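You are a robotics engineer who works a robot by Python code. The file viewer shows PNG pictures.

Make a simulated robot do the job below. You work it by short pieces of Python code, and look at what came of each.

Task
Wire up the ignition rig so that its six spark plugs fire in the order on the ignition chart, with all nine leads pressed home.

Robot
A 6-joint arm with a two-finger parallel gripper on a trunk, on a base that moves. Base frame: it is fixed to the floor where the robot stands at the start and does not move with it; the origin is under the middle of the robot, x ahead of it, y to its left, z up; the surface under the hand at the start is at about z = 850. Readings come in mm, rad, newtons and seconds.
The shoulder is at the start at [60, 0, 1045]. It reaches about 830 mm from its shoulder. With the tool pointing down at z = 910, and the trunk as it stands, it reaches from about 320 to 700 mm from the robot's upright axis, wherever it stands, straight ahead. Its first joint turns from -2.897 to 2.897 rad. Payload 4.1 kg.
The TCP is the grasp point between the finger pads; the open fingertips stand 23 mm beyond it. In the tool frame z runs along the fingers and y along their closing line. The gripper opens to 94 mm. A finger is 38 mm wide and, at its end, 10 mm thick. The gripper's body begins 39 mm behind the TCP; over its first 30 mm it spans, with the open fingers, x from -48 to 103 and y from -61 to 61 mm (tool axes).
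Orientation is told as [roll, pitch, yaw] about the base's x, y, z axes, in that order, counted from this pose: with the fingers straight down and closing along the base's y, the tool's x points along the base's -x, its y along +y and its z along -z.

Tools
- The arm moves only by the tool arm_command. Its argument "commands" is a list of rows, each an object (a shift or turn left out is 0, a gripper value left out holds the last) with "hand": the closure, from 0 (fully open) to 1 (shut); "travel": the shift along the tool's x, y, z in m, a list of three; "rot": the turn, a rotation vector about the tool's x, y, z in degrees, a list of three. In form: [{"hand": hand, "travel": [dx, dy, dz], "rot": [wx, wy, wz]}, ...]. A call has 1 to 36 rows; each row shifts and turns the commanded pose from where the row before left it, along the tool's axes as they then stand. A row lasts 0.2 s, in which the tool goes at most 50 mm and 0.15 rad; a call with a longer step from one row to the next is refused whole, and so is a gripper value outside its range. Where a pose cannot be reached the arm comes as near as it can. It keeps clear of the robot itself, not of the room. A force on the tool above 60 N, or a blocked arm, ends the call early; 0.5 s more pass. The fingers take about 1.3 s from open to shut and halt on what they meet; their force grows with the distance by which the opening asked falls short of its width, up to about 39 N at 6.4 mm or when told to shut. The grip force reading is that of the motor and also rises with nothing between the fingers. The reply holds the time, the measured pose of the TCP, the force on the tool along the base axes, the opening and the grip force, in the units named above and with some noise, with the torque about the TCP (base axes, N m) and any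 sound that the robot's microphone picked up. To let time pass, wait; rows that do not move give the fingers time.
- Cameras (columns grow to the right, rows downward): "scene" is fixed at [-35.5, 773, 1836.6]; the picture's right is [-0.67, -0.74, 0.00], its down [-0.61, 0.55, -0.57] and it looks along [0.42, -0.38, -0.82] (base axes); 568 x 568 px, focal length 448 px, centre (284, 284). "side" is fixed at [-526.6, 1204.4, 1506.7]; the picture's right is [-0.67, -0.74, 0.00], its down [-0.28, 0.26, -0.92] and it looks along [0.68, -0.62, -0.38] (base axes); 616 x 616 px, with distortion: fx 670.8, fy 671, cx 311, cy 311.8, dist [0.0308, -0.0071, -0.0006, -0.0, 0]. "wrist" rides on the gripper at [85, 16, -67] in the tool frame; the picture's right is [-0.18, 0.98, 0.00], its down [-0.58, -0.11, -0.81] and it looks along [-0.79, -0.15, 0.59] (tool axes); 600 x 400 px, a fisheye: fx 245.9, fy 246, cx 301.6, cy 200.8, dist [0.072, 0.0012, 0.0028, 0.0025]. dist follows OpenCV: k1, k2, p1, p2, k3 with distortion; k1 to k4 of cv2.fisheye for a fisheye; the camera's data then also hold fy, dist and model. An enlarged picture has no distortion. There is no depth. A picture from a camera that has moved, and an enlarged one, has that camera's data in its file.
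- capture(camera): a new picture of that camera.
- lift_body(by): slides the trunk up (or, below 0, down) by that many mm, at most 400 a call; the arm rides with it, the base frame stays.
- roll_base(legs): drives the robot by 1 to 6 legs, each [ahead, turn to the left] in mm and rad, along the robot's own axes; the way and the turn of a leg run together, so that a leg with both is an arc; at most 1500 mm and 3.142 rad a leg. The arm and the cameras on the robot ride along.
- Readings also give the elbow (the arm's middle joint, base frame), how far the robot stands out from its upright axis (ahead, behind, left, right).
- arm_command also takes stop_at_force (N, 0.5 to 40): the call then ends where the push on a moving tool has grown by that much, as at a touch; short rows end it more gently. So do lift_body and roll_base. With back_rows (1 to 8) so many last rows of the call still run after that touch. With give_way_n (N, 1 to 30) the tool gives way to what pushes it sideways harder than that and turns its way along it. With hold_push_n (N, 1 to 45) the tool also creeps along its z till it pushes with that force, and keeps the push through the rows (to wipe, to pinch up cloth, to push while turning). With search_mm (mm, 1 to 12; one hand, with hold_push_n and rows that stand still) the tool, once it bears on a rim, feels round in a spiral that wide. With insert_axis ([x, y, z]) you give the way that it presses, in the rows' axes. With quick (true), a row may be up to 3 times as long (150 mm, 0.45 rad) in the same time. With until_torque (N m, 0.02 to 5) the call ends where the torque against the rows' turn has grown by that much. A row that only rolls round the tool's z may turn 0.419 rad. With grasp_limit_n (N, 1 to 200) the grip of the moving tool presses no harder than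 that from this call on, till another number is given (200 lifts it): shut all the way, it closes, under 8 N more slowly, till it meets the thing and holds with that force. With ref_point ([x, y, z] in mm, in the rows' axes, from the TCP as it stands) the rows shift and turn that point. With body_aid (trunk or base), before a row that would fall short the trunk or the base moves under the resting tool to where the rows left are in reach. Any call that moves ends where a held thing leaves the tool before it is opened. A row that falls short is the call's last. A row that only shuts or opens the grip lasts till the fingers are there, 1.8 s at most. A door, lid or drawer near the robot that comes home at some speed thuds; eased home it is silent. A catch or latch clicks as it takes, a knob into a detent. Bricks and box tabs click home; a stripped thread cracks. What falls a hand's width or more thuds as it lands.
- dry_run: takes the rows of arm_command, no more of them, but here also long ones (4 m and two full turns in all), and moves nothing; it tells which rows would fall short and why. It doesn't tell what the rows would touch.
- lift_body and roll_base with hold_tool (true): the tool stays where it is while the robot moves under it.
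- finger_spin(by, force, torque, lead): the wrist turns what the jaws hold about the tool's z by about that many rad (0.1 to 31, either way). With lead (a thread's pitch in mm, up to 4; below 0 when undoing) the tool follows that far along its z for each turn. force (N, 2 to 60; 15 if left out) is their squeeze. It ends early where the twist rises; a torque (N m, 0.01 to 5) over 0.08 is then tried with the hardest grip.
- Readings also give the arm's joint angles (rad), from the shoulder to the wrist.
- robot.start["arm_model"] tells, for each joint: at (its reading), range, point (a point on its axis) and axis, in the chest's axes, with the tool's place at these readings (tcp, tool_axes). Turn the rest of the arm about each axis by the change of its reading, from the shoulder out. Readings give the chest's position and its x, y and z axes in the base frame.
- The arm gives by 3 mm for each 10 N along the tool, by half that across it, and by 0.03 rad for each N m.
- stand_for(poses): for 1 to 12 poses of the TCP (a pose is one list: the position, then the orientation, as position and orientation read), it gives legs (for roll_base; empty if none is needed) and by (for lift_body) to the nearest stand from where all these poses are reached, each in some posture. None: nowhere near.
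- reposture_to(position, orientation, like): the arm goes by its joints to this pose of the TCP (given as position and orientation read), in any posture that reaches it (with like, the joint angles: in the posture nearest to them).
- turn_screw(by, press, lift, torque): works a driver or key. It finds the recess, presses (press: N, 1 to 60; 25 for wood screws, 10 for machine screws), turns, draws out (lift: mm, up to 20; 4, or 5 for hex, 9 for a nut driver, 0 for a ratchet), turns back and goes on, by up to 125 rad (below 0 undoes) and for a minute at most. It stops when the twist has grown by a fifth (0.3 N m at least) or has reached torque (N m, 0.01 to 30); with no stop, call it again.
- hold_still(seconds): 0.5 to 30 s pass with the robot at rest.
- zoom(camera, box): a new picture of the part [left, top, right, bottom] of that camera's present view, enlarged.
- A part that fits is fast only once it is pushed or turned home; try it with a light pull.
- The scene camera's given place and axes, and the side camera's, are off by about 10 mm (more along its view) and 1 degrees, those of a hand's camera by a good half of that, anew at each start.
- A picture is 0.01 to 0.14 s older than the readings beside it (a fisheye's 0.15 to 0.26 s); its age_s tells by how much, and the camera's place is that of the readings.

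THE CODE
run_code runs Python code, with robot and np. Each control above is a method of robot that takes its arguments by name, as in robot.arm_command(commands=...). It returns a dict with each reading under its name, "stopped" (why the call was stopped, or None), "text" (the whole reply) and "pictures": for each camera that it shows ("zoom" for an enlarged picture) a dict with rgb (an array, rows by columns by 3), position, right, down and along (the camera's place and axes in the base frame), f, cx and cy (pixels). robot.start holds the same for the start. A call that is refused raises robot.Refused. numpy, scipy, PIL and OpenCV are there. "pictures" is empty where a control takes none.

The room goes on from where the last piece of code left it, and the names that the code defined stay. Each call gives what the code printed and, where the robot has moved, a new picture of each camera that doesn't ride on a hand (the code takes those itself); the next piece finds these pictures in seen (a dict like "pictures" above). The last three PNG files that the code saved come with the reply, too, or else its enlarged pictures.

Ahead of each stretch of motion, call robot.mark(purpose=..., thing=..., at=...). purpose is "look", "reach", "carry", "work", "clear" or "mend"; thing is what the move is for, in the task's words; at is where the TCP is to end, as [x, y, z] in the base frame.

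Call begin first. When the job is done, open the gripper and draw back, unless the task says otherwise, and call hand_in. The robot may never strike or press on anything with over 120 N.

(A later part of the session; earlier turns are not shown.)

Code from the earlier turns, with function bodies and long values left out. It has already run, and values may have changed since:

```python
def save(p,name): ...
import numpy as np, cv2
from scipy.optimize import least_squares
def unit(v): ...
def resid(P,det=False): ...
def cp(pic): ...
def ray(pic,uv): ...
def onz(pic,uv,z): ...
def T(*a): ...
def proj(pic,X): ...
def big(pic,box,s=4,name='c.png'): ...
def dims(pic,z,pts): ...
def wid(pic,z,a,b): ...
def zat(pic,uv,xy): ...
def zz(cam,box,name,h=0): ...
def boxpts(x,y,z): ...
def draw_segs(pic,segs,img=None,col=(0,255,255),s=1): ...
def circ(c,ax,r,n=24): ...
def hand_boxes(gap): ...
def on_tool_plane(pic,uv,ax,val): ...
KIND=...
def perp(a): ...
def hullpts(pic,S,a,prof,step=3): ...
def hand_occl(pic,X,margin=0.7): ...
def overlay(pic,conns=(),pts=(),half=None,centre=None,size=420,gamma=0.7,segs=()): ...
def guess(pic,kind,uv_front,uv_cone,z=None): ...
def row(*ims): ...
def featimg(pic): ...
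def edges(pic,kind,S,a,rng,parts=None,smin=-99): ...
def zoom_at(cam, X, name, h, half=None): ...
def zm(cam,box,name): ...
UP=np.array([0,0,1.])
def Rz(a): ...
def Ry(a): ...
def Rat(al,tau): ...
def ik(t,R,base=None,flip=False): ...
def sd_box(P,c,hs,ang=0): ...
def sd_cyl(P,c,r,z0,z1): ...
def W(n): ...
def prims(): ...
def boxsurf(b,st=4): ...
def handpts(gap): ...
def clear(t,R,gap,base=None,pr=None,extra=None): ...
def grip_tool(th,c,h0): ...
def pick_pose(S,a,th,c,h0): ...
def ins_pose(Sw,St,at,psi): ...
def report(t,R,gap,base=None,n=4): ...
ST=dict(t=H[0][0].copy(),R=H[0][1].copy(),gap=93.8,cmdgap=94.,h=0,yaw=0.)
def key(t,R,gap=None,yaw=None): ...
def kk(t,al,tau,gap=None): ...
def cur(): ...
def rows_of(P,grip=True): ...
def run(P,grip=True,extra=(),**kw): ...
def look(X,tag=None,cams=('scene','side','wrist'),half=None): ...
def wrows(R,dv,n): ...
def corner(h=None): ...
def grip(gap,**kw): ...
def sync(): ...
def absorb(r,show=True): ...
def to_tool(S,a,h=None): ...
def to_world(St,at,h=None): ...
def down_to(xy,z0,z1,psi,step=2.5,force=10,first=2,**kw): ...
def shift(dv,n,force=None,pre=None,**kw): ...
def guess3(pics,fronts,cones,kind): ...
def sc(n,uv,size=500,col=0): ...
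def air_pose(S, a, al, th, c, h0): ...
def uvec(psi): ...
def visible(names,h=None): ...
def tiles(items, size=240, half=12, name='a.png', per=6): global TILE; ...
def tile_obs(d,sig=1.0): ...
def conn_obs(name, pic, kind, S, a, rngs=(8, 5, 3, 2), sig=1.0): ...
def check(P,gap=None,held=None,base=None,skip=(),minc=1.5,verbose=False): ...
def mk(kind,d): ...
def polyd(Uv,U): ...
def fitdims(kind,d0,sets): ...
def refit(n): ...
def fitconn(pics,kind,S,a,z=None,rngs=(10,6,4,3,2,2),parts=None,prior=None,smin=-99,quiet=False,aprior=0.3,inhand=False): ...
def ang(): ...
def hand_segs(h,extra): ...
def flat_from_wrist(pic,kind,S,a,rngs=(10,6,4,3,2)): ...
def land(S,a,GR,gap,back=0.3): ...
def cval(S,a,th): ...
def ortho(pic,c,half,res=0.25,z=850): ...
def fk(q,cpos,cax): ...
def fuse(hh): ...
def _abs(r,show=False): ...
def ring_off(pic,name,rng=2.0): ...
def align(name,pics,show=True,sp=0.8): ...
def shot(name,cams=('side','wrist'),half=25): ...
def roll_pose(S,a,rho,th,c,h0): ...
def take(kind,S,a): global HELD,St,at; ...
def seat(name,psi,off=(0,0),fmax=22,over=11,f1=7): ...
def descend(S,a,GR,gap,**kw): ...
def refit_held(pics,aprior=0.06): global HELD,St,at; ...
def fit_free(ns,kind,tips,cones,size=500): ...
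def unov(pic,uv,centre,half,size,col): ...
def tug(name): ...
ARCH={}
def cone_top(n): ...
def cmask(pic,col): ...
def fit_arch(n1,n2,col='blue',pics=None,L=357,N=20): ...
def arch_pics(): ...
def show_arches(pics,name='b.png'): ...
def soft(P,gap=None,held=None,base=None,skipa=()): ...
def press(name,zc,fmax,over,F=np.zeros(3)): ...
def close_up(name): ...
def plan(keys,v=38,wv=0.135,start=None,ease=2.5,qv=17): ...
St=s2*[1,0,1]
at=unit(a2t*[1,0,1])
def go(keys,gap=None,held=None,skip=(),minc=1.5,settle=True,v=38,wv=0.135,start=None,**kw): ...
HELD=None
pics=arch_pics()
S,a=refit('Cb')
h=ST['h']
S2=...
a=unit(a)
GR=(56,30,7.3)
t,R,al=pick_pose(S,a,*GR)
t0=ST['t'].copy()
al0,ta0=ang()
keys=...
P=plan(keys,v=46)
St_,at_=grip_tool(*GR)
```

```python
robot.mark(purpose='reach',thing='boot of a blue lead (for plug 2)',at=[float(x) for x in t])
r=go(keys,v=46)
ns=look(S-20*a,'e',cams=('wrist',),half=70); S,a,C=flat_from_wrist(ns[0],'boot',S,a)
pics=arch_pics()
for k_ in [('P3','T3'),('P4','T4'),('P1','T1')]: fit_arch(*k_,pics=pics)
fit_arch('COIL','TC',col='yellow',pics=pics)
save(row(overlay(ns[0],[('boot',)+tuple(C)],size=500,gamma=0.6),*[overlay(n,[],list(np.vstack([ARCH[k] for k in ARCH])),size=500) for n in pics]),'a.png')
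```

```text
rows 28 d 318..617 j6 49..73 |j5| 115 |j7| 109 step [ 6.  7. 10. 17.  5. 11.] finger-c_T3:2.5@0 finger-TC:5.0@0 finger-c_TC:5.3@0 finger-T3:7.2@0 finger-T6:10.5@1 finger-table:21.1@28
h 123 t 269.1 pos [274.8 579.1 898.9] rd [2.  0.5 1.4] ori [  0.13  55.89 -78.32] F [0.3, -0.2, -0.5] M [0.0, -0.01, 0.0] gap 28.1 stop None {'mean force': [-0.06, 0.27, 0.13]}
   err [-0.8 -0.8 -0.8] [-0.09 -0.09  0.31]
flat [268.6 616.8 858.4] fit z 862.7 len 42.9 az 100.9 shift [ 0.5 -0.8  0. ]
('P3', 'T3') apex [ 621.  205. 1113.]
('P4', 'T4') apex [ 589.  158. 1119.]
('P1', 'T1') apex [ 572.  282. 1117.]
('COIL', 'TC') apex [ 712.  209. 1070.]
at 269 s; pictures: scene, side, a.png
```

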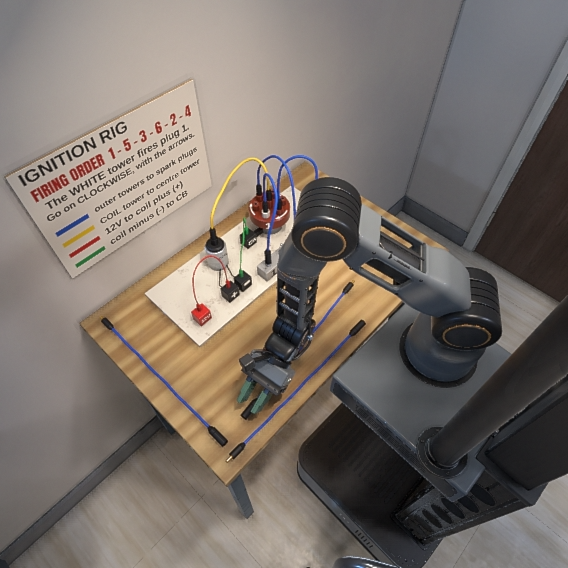

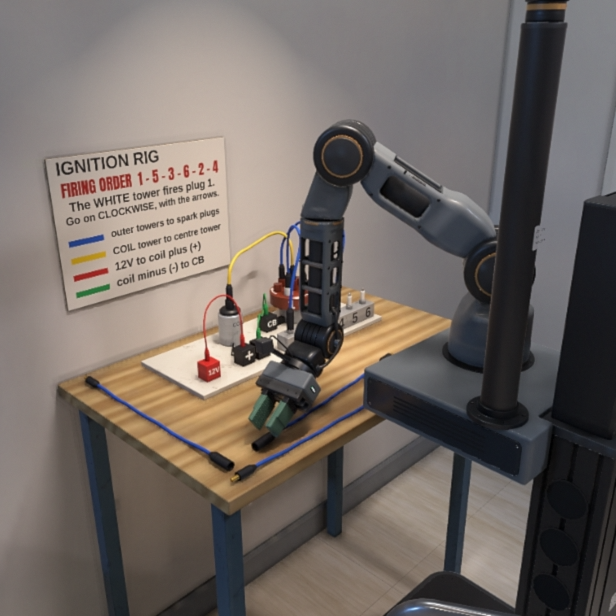

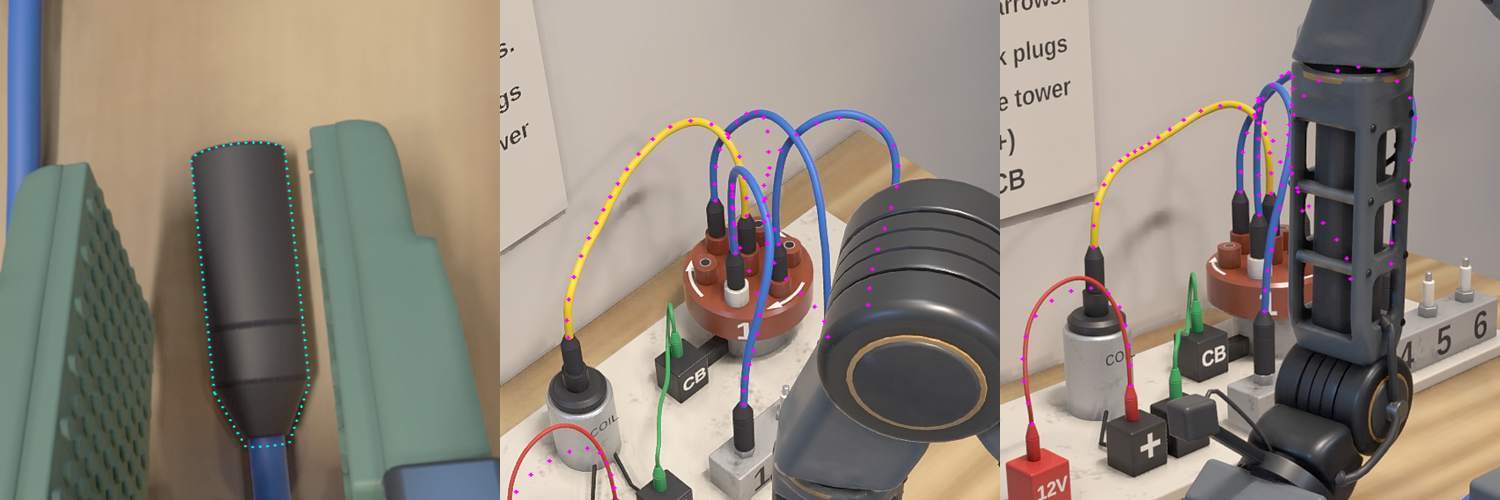

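```python
for k_ in [('P3','T3'),('P4','T4')]:
    del ARCH[k_]; fit_arch(*k_,pics=['sa122','da122'])
descend(S,a,GR,25); take('boot',S,a); print(St,at)
PSI=164
th,Rh=ins_pose(W('P2')+9*UP,St,at,PSI); print(th)
t0=ST['t'].copy(); al0,ta0=ang()
keys=[kk(t0+[3,-8,22],al0,ta0-3),kk([320,510,965],112,28),kk([395,400,1010],135,-8),kk([455,310,1015],157,-30),kk(th+[-10,3,12],PSI,-34),key(th,Rh)]
P=plan(keys,v=36); print(check(P,gap=16.2,held=HELD,skip=[('held','table'),('finger','table')],verbose=True)); soft(P,16.2,HELD)
```

```text
('P3', 'T3') apex [ 615.  200. 1116.]
('P4', 'T4') apex [ 582.  161. 1128.]
rows 6 d 341..350 j6 55..56 |j5| 117 |j7| 1 step [0. 1. 0. 1. 0. 1.] finger-table:1.1@6 motor-table:16.1@6 rail-table:30.0@6 neck-table:46.9@6 wrist-table:78.7@6 fore-table:92.7@6
h 124 t 270.8 pos [274.3 579.8 878.8] rd [2.4 1.1 0.3] ori [  0.2   55.92 -79.3 ] F [0.4, -0.4, -0.4] M [-0.01, 0.03, 0.01] gap 24.6 stop None {'mean force': [0.4, -0.19, -0.45]}
   err [-1.5  0.7 -0.9] [-0.05 -0.12 -0.35]
corner [272.8 588.  850.2] c,h0,y (np.float64(29.0), np.float64(8.2), np.float64(1.1))
h 125 t 271.6 pos [274.4 579.9 878.8] rd [2.4 1.2 0.3] ori [  0.25  55.92 -79.28] F [0.4, -0.6, 0.6] M [0.0, 0.01, -0.02] gap 16.5 stop None {'mean force': [-0.17, -0.11, 0.05]}
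[ 4.097  0.    42.454] [0.56  0.    0.828]
[509.058 274.736 984.936]
[[ 274.  580.  879.  -35.   53.  128.  118.   56.   -1.]
 [ 275.  577.  887.  -35.   51.  129.  117.   55.   -0.]
 [ 279.  568.  908.  -34.   45.  132.  113.   50.    4.]
 [ 290.  550.  931.  -33.   37.  133.  101.   41.   14.]
 [ 302.  534.  947.  -31.   32.  132.   85.   36.   27.]
 [ 314.  518.  960.  -30.   29.  131.   68.   33.   40.]
 [ 326.  501.  970.  -29.   26.  129.   52.   32.   52.]
 [ 339.  482.  981.  -29.   24.  128.   35.   32.   63.]
 [ 352.  463.  991.  -28.   22.  127.   21.   33.   71.]
 [ 365.  444.  999.  -28.   20.  126.    9.   34.   77.]
 [ 379.  424. 1006.  -27.   19.  126.   -2.   34.   81.]
 [ 393.  403. 1010.  -26.   18.  127.  -13.   33.   84.]
 [ 406.  382. 1012.  -24.   18.  128.  -24.   31.   87.]
 [ 418.  361. 1013.  -22.   17.  130.  -36.   28.   92.]
 [ 431.  340. 1014.  -20.   17.  132.  -51.   25.   98.]
 [ 447.  318. 1015.  -16.   17.  134.  -68.   21.  106.]
 [ 467.  299. 1013.  -12.   18.  133.  -84.   17.  114.]
 [ 487.  284. 1004.   -8.   21.  131. -101.   15.  125.]
 [ 504.  276.  992.   -6.   25.  128. -110.   14.  131.]
 [ 509.  275.  985.   -6.   27.  127. -113.   14.  134.]]
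rows 19 d 323..359 j6 14..56 |j5| 118 |j7| 134 step [ 4.  8.  3. 17.  9. 13.] held-table:-0.1@0 finger-table:0.1@0 held-P2:9.6@19 motor-table:15.2@0 finger-c_P1:20.5@19 finger-P2:25.0@19
True
   soft: P1T1-rail:1@19 P1T1-finger:14@18 P1T1-motor:14@17 P1T1-neck:21@19 P3T3-finger:27@19 P1T1-held:29@16 P3T3-held:39@19
at 272 s; pictures: scene, side
```

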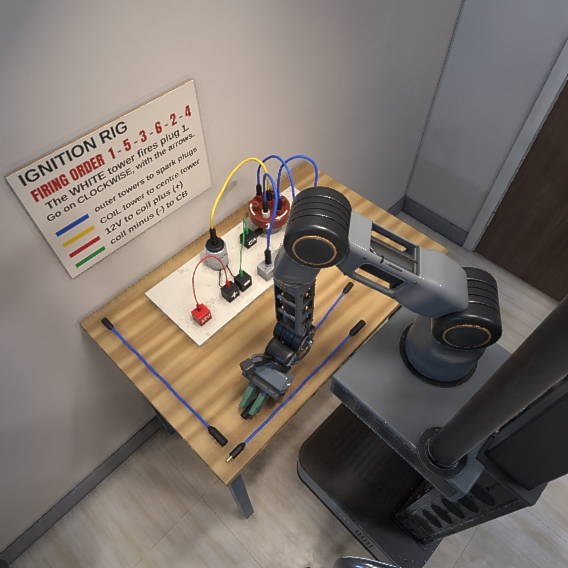

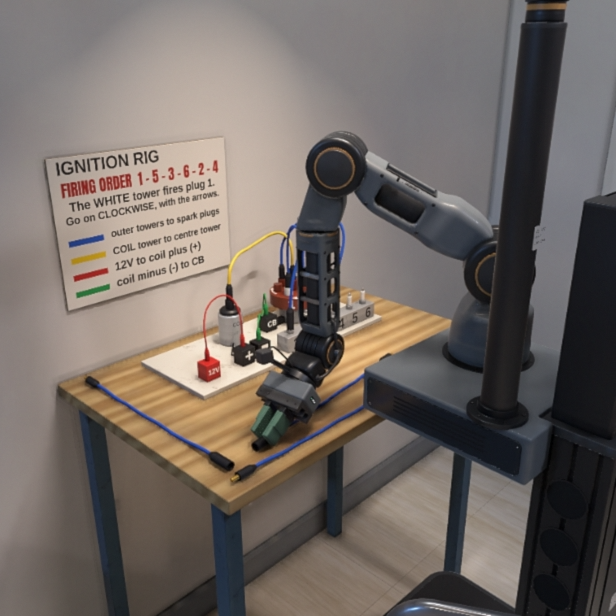

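```python
robot.mark(purpose='carry',thing='boot of the lead to spark plug 2',at=[float(x) for x in th])
r=go([kk(t0+[3,-8,22],al0,ta0-3),kk([320,510,965],112,28),kk([395,400,1005],135,-8),kk([450,312,1008],156,-30)],gap=16.2,held=HELD,skip=[('held','table'),('finger','table')],v=36)
ns=look(to_world(St,at)[0]+15*UP,'f',half=45); 
Sg,ag=fitconn(ns,'boot',*to_world(St,at),rngs=(5,4,3,2),inhand=True,aprior=0.06)
h=ST['h']; zz('scene',[210,130,410,330],'sb%d'%h,h); zz('side',[215,200,435,420],'db%d'%h,h)
save(row(*[overlay(n,[],size=600) for n in ['sb%d'%h,'db%d'%h]]),'b.png')
save(row(*[overlay(n,[('boot',Sg,ag)],size=400) for n in ns]),'a.png')
```

```text
rows 17 d 320..359 j6 20..56 |j5| 118 |j7| 114 step [ 3.  8.  2. 16.  8. 12.] held-table:-0.1@0 finger-table:0.1@0 motor-table:15.2@0 rail-table:29.0@0 held-c_P1:44.7@17 neck-table:46.1@0
h 126 t 275.5 pos [ 451.2  312.1 1007.5] rd [ 1.3  0.5 -0.6] ori [  0.24 -29.99 -24.01] F [-0.1, -0.5, -0.6] M [0.0, 0.05, 0.01] gap 16.4 stop None {'mean force': [0.2, -0.26, -0.22]}
   err [ 1.2  0.1 -0.5] [ 0.19 -0.07  0.11]
boot S [469.3 303.5 966.8] a [-0.09   0.046 -0.995] az 152.8 n [40, 141] med 0.11 ('tool', array([ 2.979, -0.632, 45.281]), array([0.585, 0.002, 0.811]))
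at 276 s; pictures: scene, side, b.png, a.png
```

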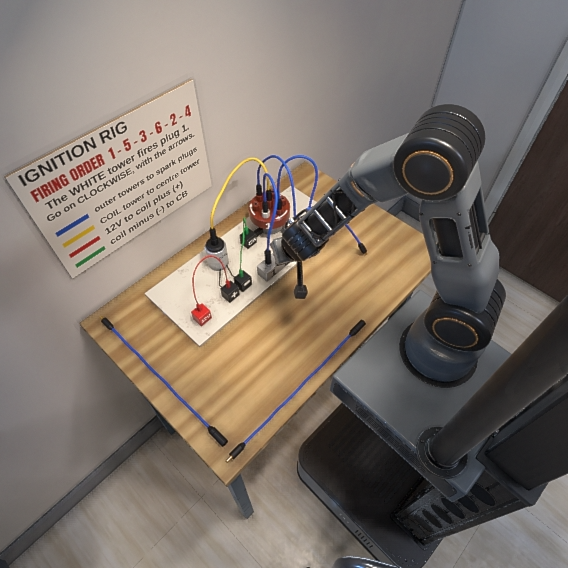

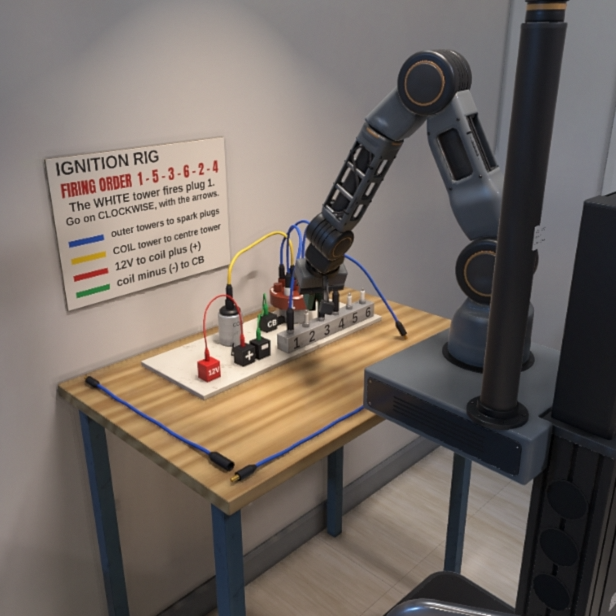

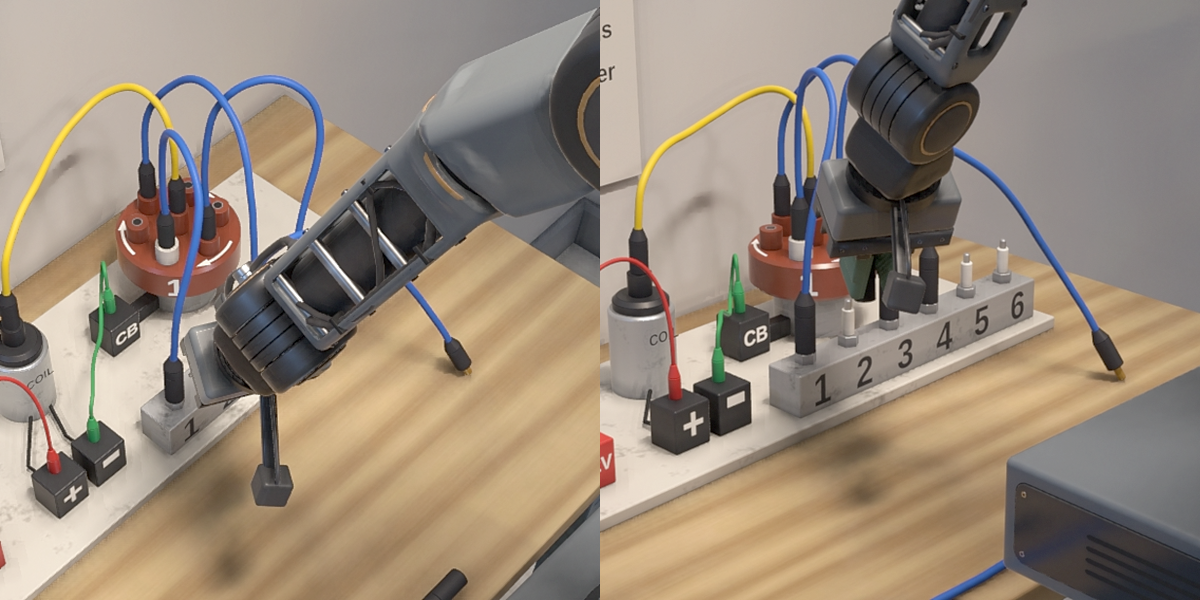

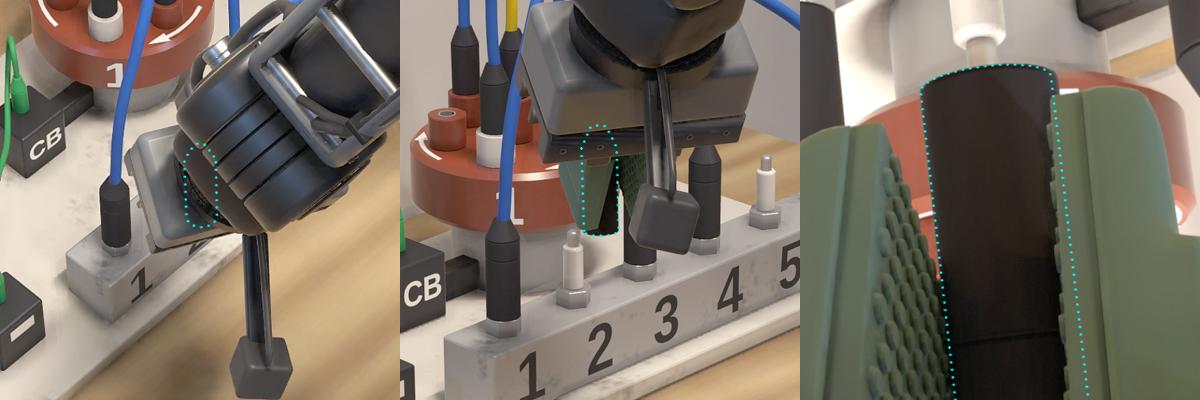

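```python
s2,a2t=to_tool(Sg,ag); St=(St+s2*[1,0,1])/2; at=unit(at+a2t*[1,0,1]); HELD=('boot',St,at)
th,Rh=ins_pose(W('P2')+9*UP,St,at,PSI)
r=go([kk(th+[-22,9,14],PSI-1,-34),key(th,Rh)],gap=16.2,held=HELD,v=16)
ns=look(W('P2')+10*UP); d=align('P2',ns[1:])
```

```text
rows 7 d 321..351 j6 15..20 |j5| 116 |j7| 138 step [ 2.  2.  2. 10.  1.  6.] held-P2:9.6@7 finger-c_P1:20.5@7 finger-P2:26.2@7 finger-c_P3:28.0@7 held-c_P1:28.6@4 finger-P1:30.1@7
h 127 t 277.4 pos [508.4 274.3 985.2] rd [1.3 0.7 0.1] ori [ -0.39 -34.78 -15.69] F [0.8, 1.0, 0.5] M [-0.01, 0.02, 0.0] gap 16.4 stop None {'mean force': [0.19, -0.05, 0.01]}
   err [ 1.1 -1.  -0.3] [-0.26  0.24  0.09]
si127 hole mm [-0.19 -0.58] tip mm [-0.14  0.72]
wr127 hole mm [0.1 1.5] tip mm [-0.39 -0.09]
hole_eff - W [0.05 0.25 1.58]  move [-0.92  1.35 -7.05]
at 277 s; pictures: scene, side, a.png
```

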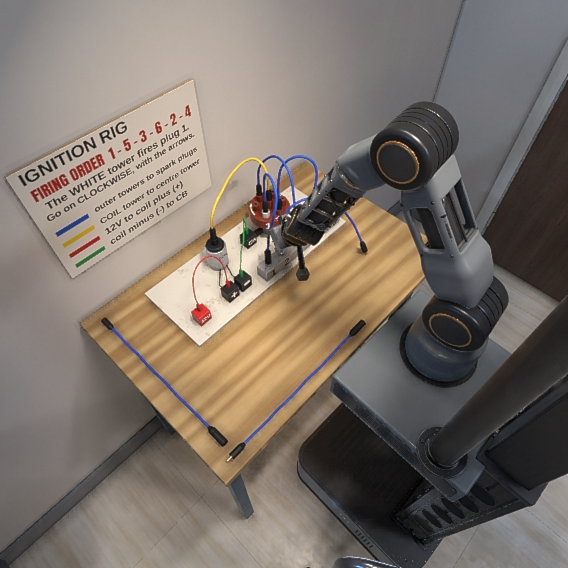

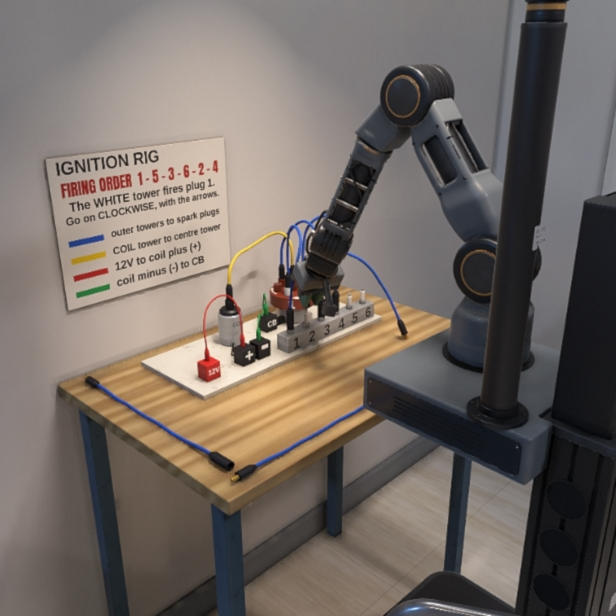

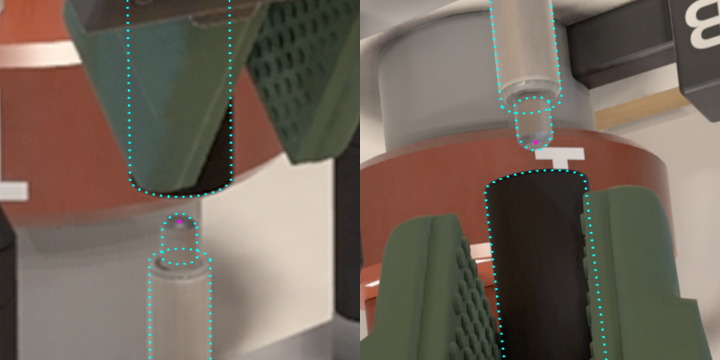

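```python
ok=seat('P2',PSI,off=d,fmax=23.5,over=10,f1=9); print(ok); close_up('P2')
```

```text
h 128 t 279.7 pos [508.1 275.8 968.5] rd [1.7 0.8 0.7] ori [  0.3  -35.55 -16.35] F [1.3, -2.2, 1.2] M [-0.07, -0.08, -0.01] gap 16.4 stop stopped in row 9: the force on the tool changed by as much as was asked; the commanded pose now lies on the row's line, as far along as the tool got {'stopped in row 9': "the force on the tool changed by as much as was asked; the commanded pose now lies on the row's line, as far along as the tool got"}
   err [ 0.8  0.3 12.2] [ 0.07 -0.66 -0.17]
   S [529.9 269.6 930.7]
DID NOT ENTER
False
at 280 s; pictures: scene, side, a.png
```

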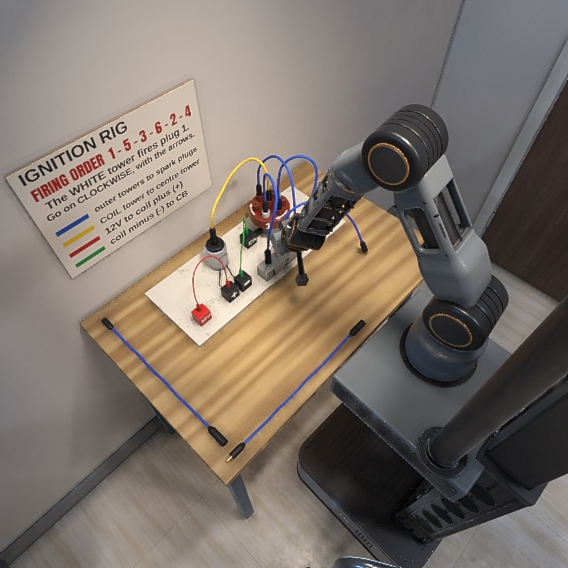

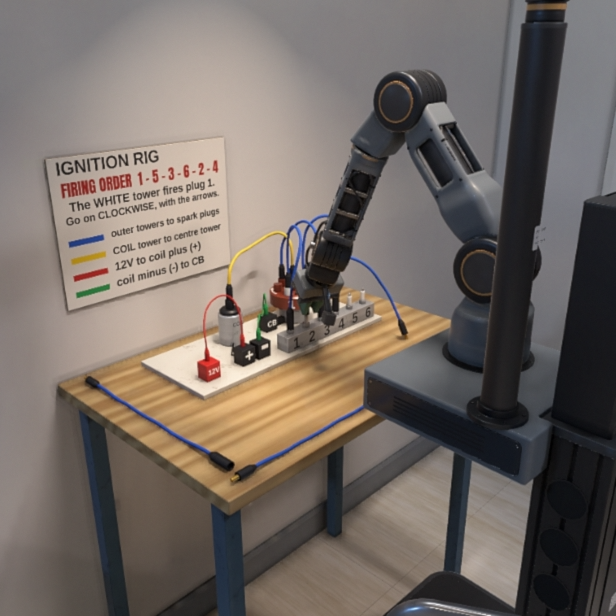

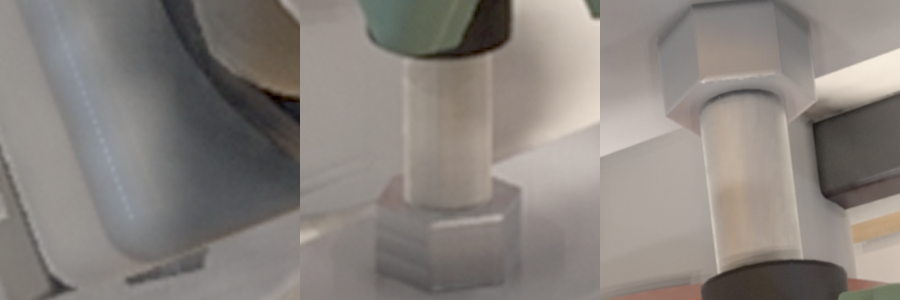

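```python
ns=look(W('P2')-5*UP); d2=align('P2',ns[1:])
```

```text
si128 hole mm [-0.21  0.08] tip mm [-0.05  1.  ]
wr128 hole mm [-0.47 -0.16] tip mm [-0.4  -0.27]
hole_eff - W [ 0.72 -0.41  0.09]  move [-0.51 -0.94  7.85]
at 280 s; pictures: a.png
```

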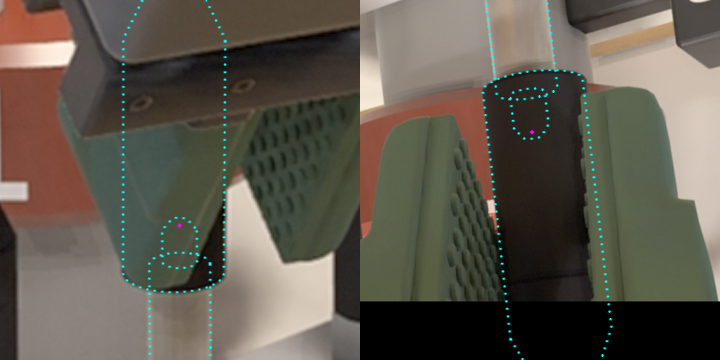

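```python
r=shift([0,0,-12],5,force=10,pre=[-0.3,-1.2,0])
z=to_world(St,at)[0][2]
if z<925: print(press('P2',z,23.5,10,np.array(r['wrist_force'])))
close_up('P2')
```

```text
h 129 t 281.3 pos [507.3 275.5 966. ] rd [ 1.5  0.5 -0.4] ori [ -0.04 -35.44 -16.11] F [0.7, -2.2, -1.0] M [-0.02, -0.03, 0.01] gap 16.4 stop stopped in row 5: the force on the tool changed by as much as was asked; the commanded pose now lies on the row's line, as far along as the tool got {'stopped in row 5': "the force on the tool changed by as much as was asked; the commanded pose now lies on the row's line, as far along as the tool got"}
   S [528.9 269.2 928.2]
at 281 s; pictures: scene, side, a.png
```

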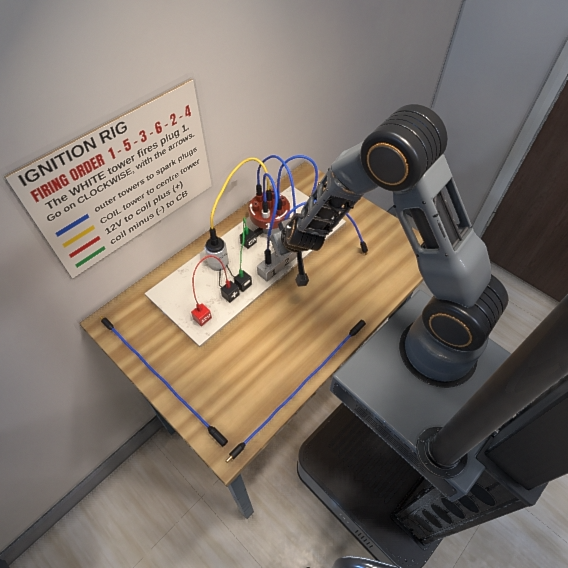

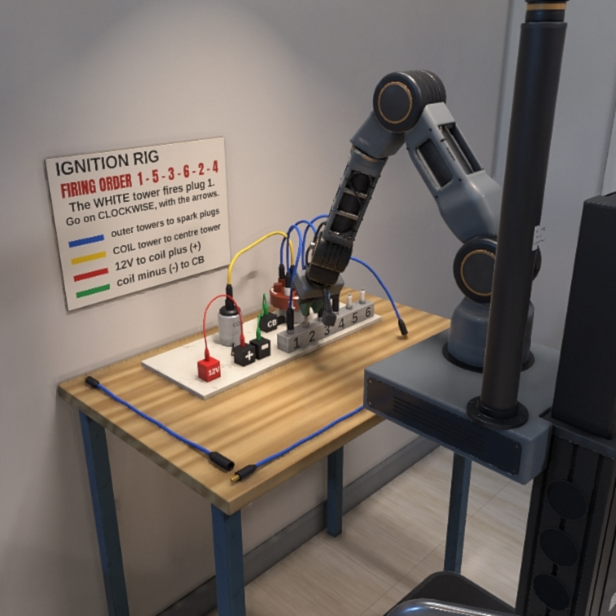

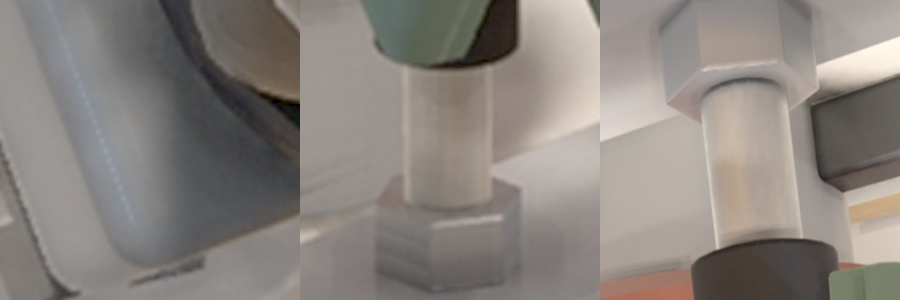

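```python
z=to_world(St,at)[0][2]
print(press('P2',z,23.5,10,np.array([0,-1.5,0]))); close_up('P2')
```

```text
h 130 t 284.4 pos [508.7 275.2 946.6] rd [1.6 0.2 0. ] ori [  0.27 -36.24 -16.37] F [1.4, -0.5, 23.2] M [-0.12, -0.29, -0.03] gap 16.4 stop None {'heard': 'snap'}
   S [530.9 268.9 909.1] seat z target 909.3
True
at 284 s; pictures: scene, side, a.png
```

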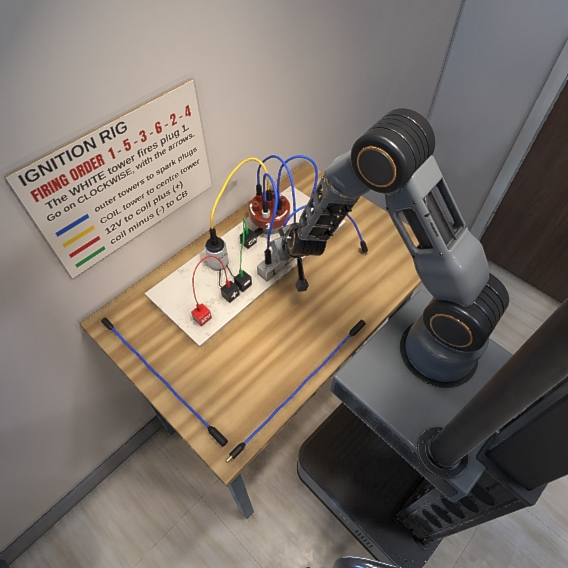

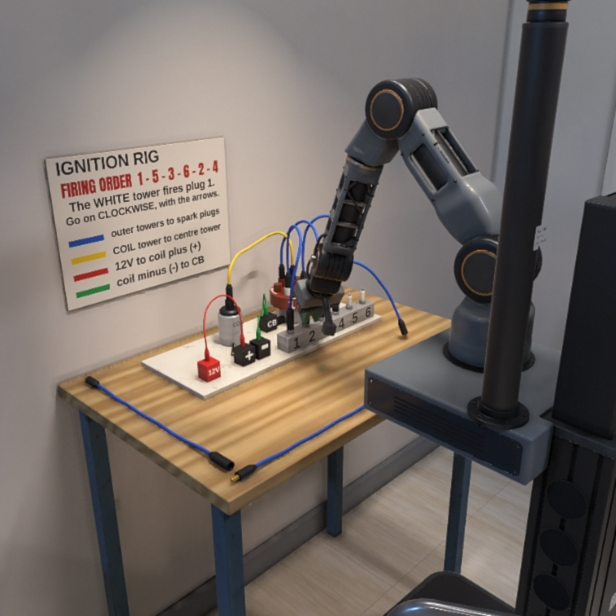

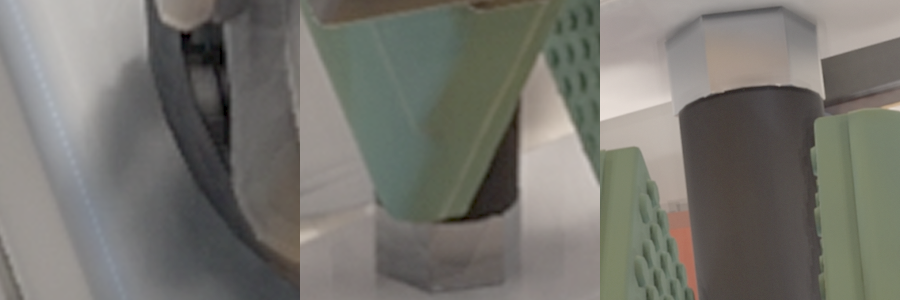

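```python
tug('P2'); HELD=None
robot.mark(purpose='clear',thing='boot on spark plug 2',at=[float(x) for x in ST['t']+45*uvec(164)+20*UP])
grip(25)
X=np.array([410,50,875.]); ns=look(X,'e',cams=('scene','side'),half=50)
save(row(*[overlay(n,[],size=500) for n in ns]),'a.png')
h=ST['h']; zz('scene',[210,130,410,330],'sb%d'%h,h); zz('side',[215,200,435,420],'db%d'%h,h)
save(row(*[overlay(n,[],size=600) for n in ['sb%d'%h,'db%d'%h]]),'b.png')
```

```text
h 131 t 285.7 pos [509.  275.1 947.1] rd [ 1.4 -0.   0.2] ori [  0.21 -34.99 -16.17] F [5.2, -0.8, -5.0] M [0.03, -0.02, 0.05] gap 16.4 stop None {'mean force': [4.02, -0.26, -4.98]}
   rose -0.0
h 132 t 287.4 pos [508.7 275.3 947.3] rd [ 1.8 -0.1  0.1] ori [  0.2  -34.99 -16.23] F [0.4, 0.0, -0.6] M [0.0, -0.01, 0.01] gap 25.4 stop None {'mean force': [0.33, -0.2, -0.21]}
at 287 s; pictures: scene, side, a.png, b.png
```

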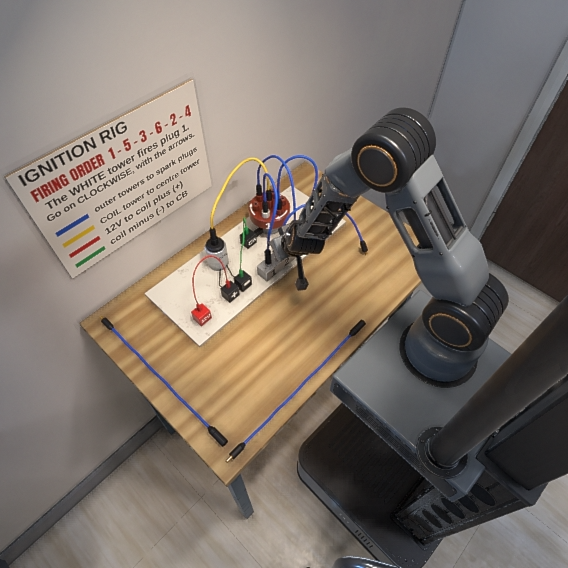

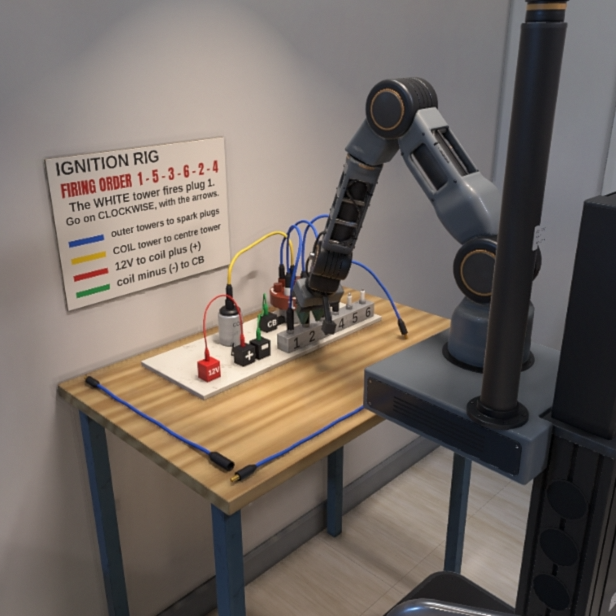

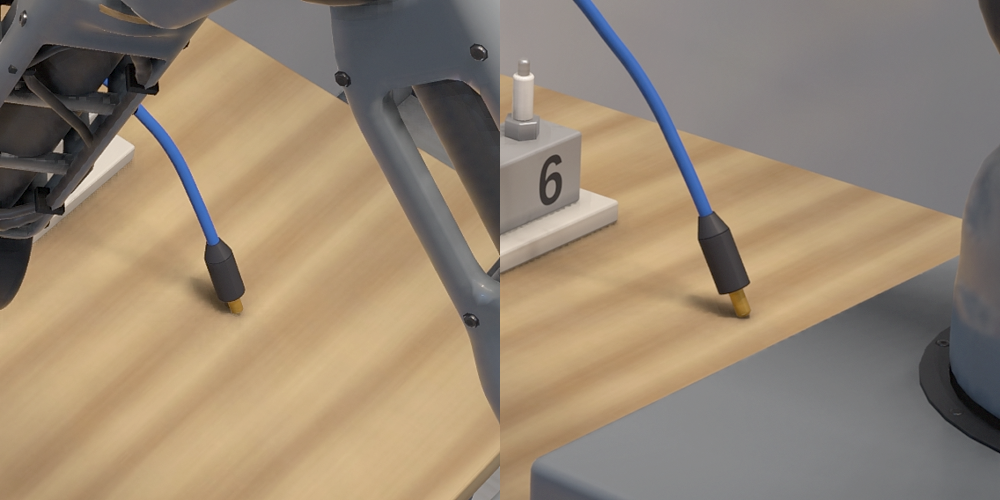

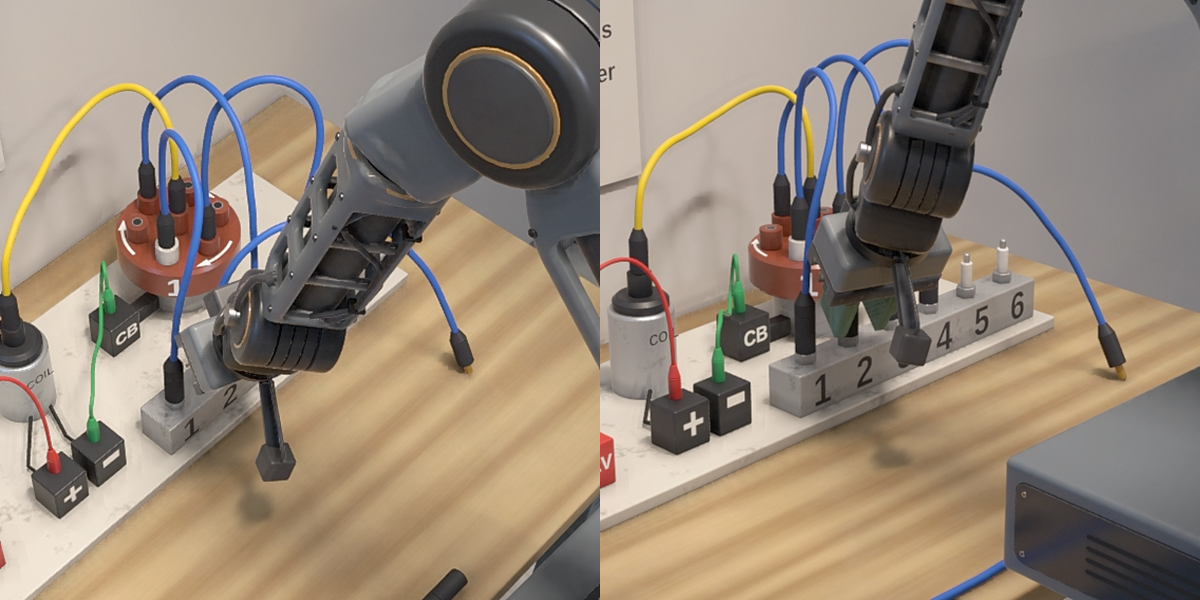

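```python
S,a=fit_free(ns,'ht',[(239,315),(745,318)],[(212,241),(706,214)]); ns0=ns
save(row(*[overlay(n,[('ht',S,a)],size=400) for n in ns]),'a.png')
print(np.degrees(np.arctan2(*(S-W('P2'))[1::-1]))%360)
def free_arch(p,S,a,L=357,N=20):
    A=cone_top(p); B=S-a*KIND['ht']['L']; sl=L/N; u=np.linspace(0,1,N+1); P=A+(B-A)*u[:,None]+UP*(np.sin(np.pi*u)*110)[:,None]
    def f(x):
        Q=np.vstack([A,x.reshape(-1,3),B]); E=np.vstack([A-UP*sl,Q,B+a*sl]); c=E[2:]-2*E[1:-1]+E[:-2]
        return np.r_[c.ravel()*0.6,(np.linalg.norm(np.diff(Q,axis=0),axis=1)-sl)*3]
    P[1:-1]=least_squares(f,P[1:-1].ravel()).x.reshape(-1,3); return P
ARCH[('P2','free')]=free_arch('P2',S,a); print(ARCH[('P2','free')][::2].round(0))
save(row(*[overlay(n,[],list(ARCH[('P2','free')]),size=600) for n in ['sb%d'%h,'db%d'%h]]),'b.png')
AL=232; GR=(55,24.5,10); t,R,U=air_pose(S,a,AL,*GR); report(t,R,30); kp=key(t+34*U+12*UP,R,36); print(kp[:3],np.degrees(kp[3:6]))
t0=ST['t'].copy(); al0,ta0=ang()
keys=[kk(t0+30*uvec(164)+10*UP,al0,ta0,25),kk([425,280,975],172,-26,30),kk([375,180,975],200,-15,36),kk([372,60,955],226,-12,36),kp]
P=plan(keys,v=36); print(check(P,verbose=True)); soft(P)
```

```text
len 53.1
ht S [402.4  70.3 863. ] a [-0.374 -0.163 -0.913] az 203.5 n [61, 98] med 0.26 
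237.5773171627153
[[ 529.  269.  961.]
 [ 525.  260.  995.]
 [ 517.  240. 1023.]
 [ 504.  212. 1040.]
 [ 489.  180. 1043.]
 [ 474.  149. 1032.]
 [ 460.  124. 1012.]
 [ 447.  104.  985.]
 [ 436.   91.  954.]
 [ 425.   82.  921.]
 [ 413.   75.  888.]]
 t [405.  61. 899.] d 432 q [  38.   44.  110.   23.   40. -106.] [(17.7, 'finger', 'table'), (70.1, 'rail', 'table'), (74.5, 'finger', 'board'), (75.1, 'rail', 'row')]
[387.335  34.381 923.123] [ 12.388 -13.646  49.034]
[[ 509.  275.  947.   -6.   33.  127. -132.   18.  154.]
 [ 501.  279.  950.   -7.   32.  128. -132.   19.  155.]
 [ 479.  284.  958.   -8.   29.  133. -132.   20.  156.]
 [ 446.  282.  970.   -7.   23.  138. -131.   15.  151.]
 [ 421.  279.  975.   -5.   19.  141. -128.    8.  141.]
 [ 406.  267.  975.   -1.   17.  143. -142.    3.  147.]
 [ 402.  262.  975.    1.   17.  143. -159.    2.  161.]
 [ 400.  259.  975.    1.   17.  144. -176.    1.  177.]
 [ 399.  258.  975.    2.   16.  144.  168.    1. -168.]
 [ 398.  256.  975.    2.   16.  144.  148.    1. -150.]
 [ 397.  255.  975.    2.   16.  144.  128.    1. -130.]
 [ 396.  253.  975.    3.   16.  144.  111.    1. -114.]
 [ 395.  251.  975.    4.   16.  144.   94.    2.  -98.]
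 [ 392.  246.  975.    5.   16.  144.   77.    2.  -83.]
 [ 386.  230.  975.    9.   16.  144.   60.    5.  -74.]
 [ 377.  197.  975.   17.   16.  143.   48.   11.  -76.]
 [ 374.  166.  975.   24.   17.  140.   40.   16.  -83.]
 [ 373.  133.  971.   30.   20.  137.   35.   20.  -91.]
 [ 372.   98.  966.   35.   23.  132.   30.   24. -100.]
 [ 372.   63.  956.   40.   27.  127.   27.   27. -107.]
 [ 379.   42.  939.   42.   34.  118.   23.   35. -108.]
 [ 385.   36.  928.   42.   39.  113.   21.   41. -107.]
 [ 387.   34.  923.   43.   41.  110.   20.   43. -107.]]
rows 22 d 269..430 j6 1..43 |j5| 176 |j7| 177 step [  8.   7.   8. 344.   8. 345.] finger-c_P2:2.8@1 finger-P2:6.7@1 finger-c_P1:11.7@1 finger-row:17.5@0 finger-P1:17.7@0 finger-c_P3:18.1@0
False
   soft: P1T1-rail:2@0 P2free-motor:5@0 P2free-finger:10@0 P1T1-finger:15@0 P1T1-motor:20@0 P2free-rail:20@0 P1T1-neck:22@0
at 287 s; pictures: a.png, b.png
```

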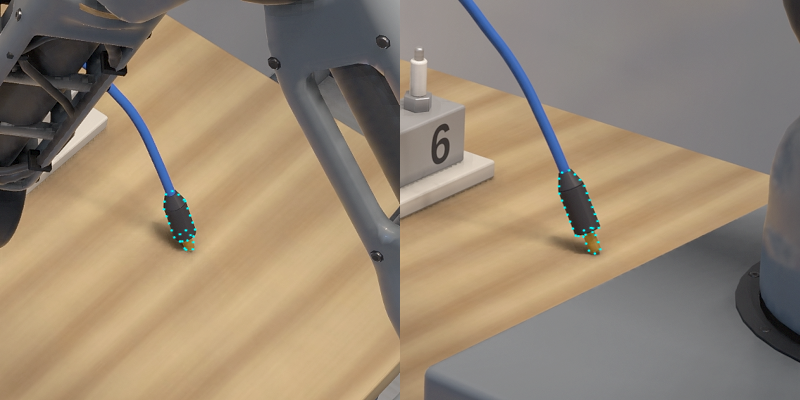

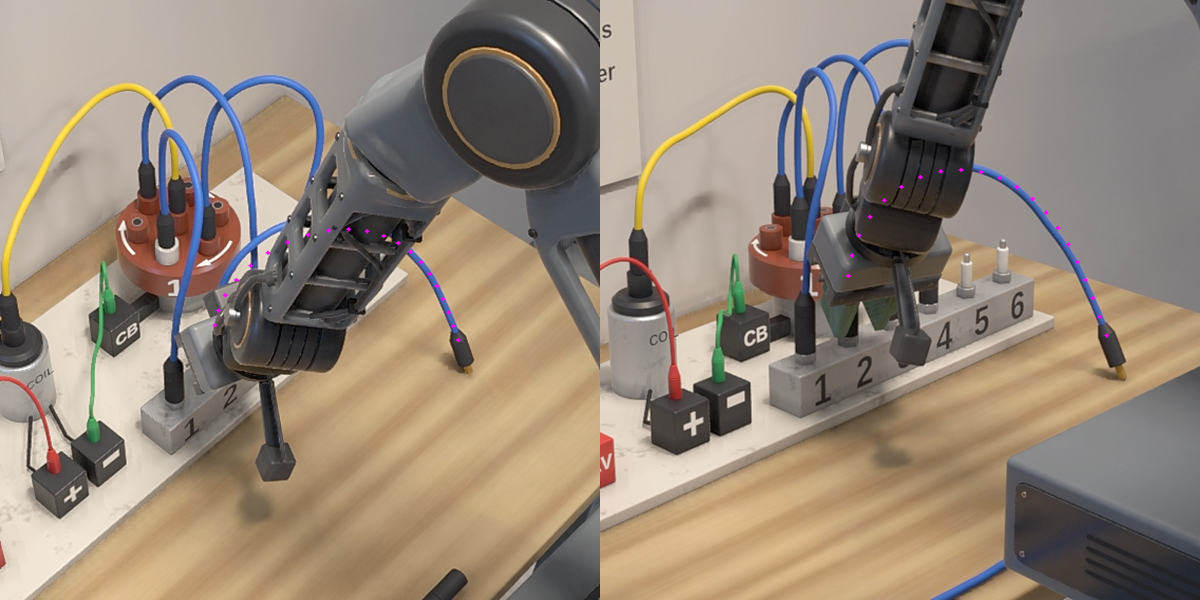

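```python
keys=[kk(t0+30*uvec(164)+10*UP,al0,ta0+1,25),kk([430,288,975],164,-20,30),kk([385,245,975],178,-6,34),kk([360,150,965],202,-4,36),kk([362,55,945],226,-11,36),kp]
P=plan(keys,v=36); print(check(P,verbose=True)); soft(P)
St_,at_=grip_tool(*GR)
for psi in (234,244,254,264,274):
    th,Rh=ins_pose(W('T2'),St_,at_,psi); print(psi); report(th,Rh,22); soft([key(th,Rh,16)],16,('ht',St_,at_),skipa=[('P2','free')]); th,Rh=ins_pose(W('T2')+21*UP,St_,at_,psi); soft([key(th,Rh,16)],16,('ht',St_,at_),skipa=[('P2','free')])
```

```text
[[ 509.  275.  947.   -6.   33.  127. -132.   18.  154.]
 [ 501.  278.  950.   -7.   32.  128. -132.   19.  155.]
 [ 480.  284.  957.   -8.   29.  132. -130.   19.  154.]
 [ 456.  286.  967.   -8.   25.  135. -115.   14.  139.]
 [ 447.  287.  971.   -8.   23.  135.  -99.   11.  123.]
 [ 440.  288.  973.   -8.   22.  136.  -82.   10.  106.]
 [ 434.  288.  975.   -7.   21.  136.  -65.   10.   89.]
 [ 426.  288.  975.   -7.   20.  136.  -49.   10.   73.]
 [ 418.  285.  975.   -6.   20.  136.  -34.   11.   56.]
 [ 410.  279.  975.   -4.   19.  137.  -21.   13.   39.]
 [ 401.  269.  975.   -2.   18.  137.   -9.   15.   23.]
 [ 389.  252.  975.    2.   18.  137.   -2.   18.    6.]
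 [ 377.  226.  974.    8.   17.  139.    2.   19.  -11.]
 [ 367.  196.  971.   14.   18.  139.    5.   19.  -27.]
 [ 361.  165.  967.   20.   19.  138.    7.   20.  -43.]
 [ 360.  135.  963.   26.   21.  136.    9.   21.  -58.]
 [ 360.  109.  959.   31.   23.  134.   14.   21.  -75.]
 [ 361.   84.  954.   36.   25.  131.   20.   23.  -91.]
 [ 362.   57.  946.   41.   29.  127.   26.   25. -108.]
 [ 374.   40.  933.   43.   35.  119.   23.   34. -110.]
 [ 384.   36.  926.   43.   39.  113.   21.   41. -108.]
 [ 387.   34.  923.   43.   41.  110.   20.   43. -107.]]
rows 21 d 295..430 j6 10..43 |j5| 132 |j7| 155 step [ 6.  6.  9. 17.  9. 17.] finger-c_P2:3.3@1 finger-P2:6.9@0 finger-c_P1:12.2@1 finger-row:17.5@0 finger-P1:17.7@0 finger-c_P3:18.1@0
True
   soft: P1T1-rail:2@0 P2free-motor:5@0 P2free-finger:10@0 P1T1-finger:15@0 P1T1-motor:20@0 P2free-rail:20@0 P1T1-neck:22@0
234
 t [624. 153. 990.] d 533 q [  22.   49.   83.   48.   48. -107.] [(7.6, 'finger', 'c_T4'), (10.6, 'finger', 'T2'), (18.9, 'finger', 'T4'), (20.3, 'finger', 'c_TC')]
   soft: P4T4-finger:17@0 P4T4-motor:22@0 P4T4-neck:22@0 P4T4-rail:23@0 P4T4-held:28@0 COILTC-held:28@0 COILTC-finger:31@0
   soft: P4T4-finger:14@0 P4T4-neck:16@0 P4T4-rail:16@0 P4T4-motor:18@0 COILTC-finger:24@0 P4T4-held:26@0 COILTC-held:27@0
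244
 t [627. 152. 990.] d 553 q [  23.   52.   77.   44.   56. -111.] [(7.5, 'finger', 'c_T4'), (10.6, 'finger', 'T2'), (21.1, 'finger', 'T4'), (21.2, 'finger', 'T6')]
   soft: P4T4-finger:18@0 P4T4-motor:25@0 P4T4-held:28@0 COILTC-held:28@0 P4T4-rail:31@0 COILTC-finger:32@0 P4T4-neck:35@0
   soft: P4T4-finger:14@0 P4T4-rail:20@0 P4T4-motor:21@0 COILTC-finger:26@0 P4T4-held:26@0 COILTC-held:27@0 P4T4-neck:28@0
254
 t [630. 151. 990.] d 574 q [  23.   56.   70.   40.   64. -115.] [(9.1, 'finger', 'c_T4'), (10.6, 'finger', 'T2'), (19.0, 'finger', 'T6'), (20.4, 'finger', 'c_TC')]
   soft: P4T4-finger:19@0 P4T4-motor:27@0 P4T4-held:28@0 COILTC-held:28@0 COILTC-finger:31@0 P4T4-rail:38@0 COILTC-motor:38@0
   soft: P4T4-finger:16@0 P4T4-motor:23@0 COILTC-finger:24@0 P4T4-held:26@0 COILTC-held:27@0 P4T4-rail:27@0 P4T4-neck:37@0
264
 t [633. 150. 990.] d 595 q [  22.   60.   61.   36.   72. -120.] [(10.6, 'finger', 'T2'), (11.9, 'finger', 'c_T4'), (16.6, 'finger', 'T6'), (18.3, 'finger', 'c_TC')]
   soft: P4T4-finger:21@0 P4T4-held:28@0 COILTC-held:28@0 COILTC-finger:29@0 P4T4-motor:30@0 COILTC-motor:36@0 P3T3-finger:44@0
   soft: P4T4-finger:17@0 COILTC-finger:22@0 P4T4-motor:26@0 P4T4-held:26@0 COILTC-held:27@0 P4T4-rail:37@0 P3T3-finger:43@0
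274
 t [637. 150. 990.] d 615 q [  22.   65.   52.   32.   80. -124.] [(10.6, 'finger', 'T2'), (13.9, 'finger', 'T6'), (15.4, 'finger', 'c_T4'), (15.5, 'finger', 'c_TC')]
   soft: P4T4-finger:23@0 COILTC-finger:27@0 P4T4-held:28@0 COILTC-held:28@0 P4T4-motor:32@0 COILTC-motor:33@0 P3T3-finger:44@0
   soft: P4T4-finger:20@0 COILTC-finger:20@0 P4T4-held:26@0 COILTC-held:27@0 P4T4-motor:28@0 COILTC-motor:40@0 COILTC-rail:42@0
at 287 s; pictures: none, as the robot has not moved
```

```python
robot.mark(purpose='reach',thing='free end of the lead from plug 2',at=[float(x) for x in t])
r=go(keys,v=36)
ns=look(S-10*a,'e',half=40); 
S1,a1=fitconn([ns[2],ns[1]],'ht',S,a,rngs=(8,6,4,3,2)); S3,a3=fitconn(ns[:2],'ht',S,a,rngs=(6,4,3,2))
save(row(*[overlay(n,[('ht',S1,a1)],size=400) for n in ns]),'a.png')
```

```text
rows 21 d 295..430 j6 10..43 |j5| 132 |j7| 155 step [ 6.  6.  9. 17.  9. 17.] finger-c_P2:3.3@1 finger-P2:6.9@0 finger-c_P1:12.2@1 finger-row:17.5@0 finger-P1:17.7@0 finger-c_P3:18.1@0
h 133 t 292.0 pos [385.1  33.7 924.8] rd [1.  0.5 0.7] ori [ 12.39 -13.73  49.3 ] F [1.5, 0.4, -1.0] M [0.04, 0.02, 0.02] gap 36.5 stop None {'mean force': [0.19, 0.59, 0.24]}
   err [-2.3 -0.6  1.6] [ 0.06 -0.06  0.27]
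ht S [401.3  71.5 863.9] a [-0.403 -0.129 -0.906] az 197.7 n [396, 122] med 0.28 
ht S [402.1  70.6 863.3] a [-0.384 -0.15  -0.911] az 201.3 n [79, 121] med 0.27
at 292 s; pictures: scene, side, a.png
```

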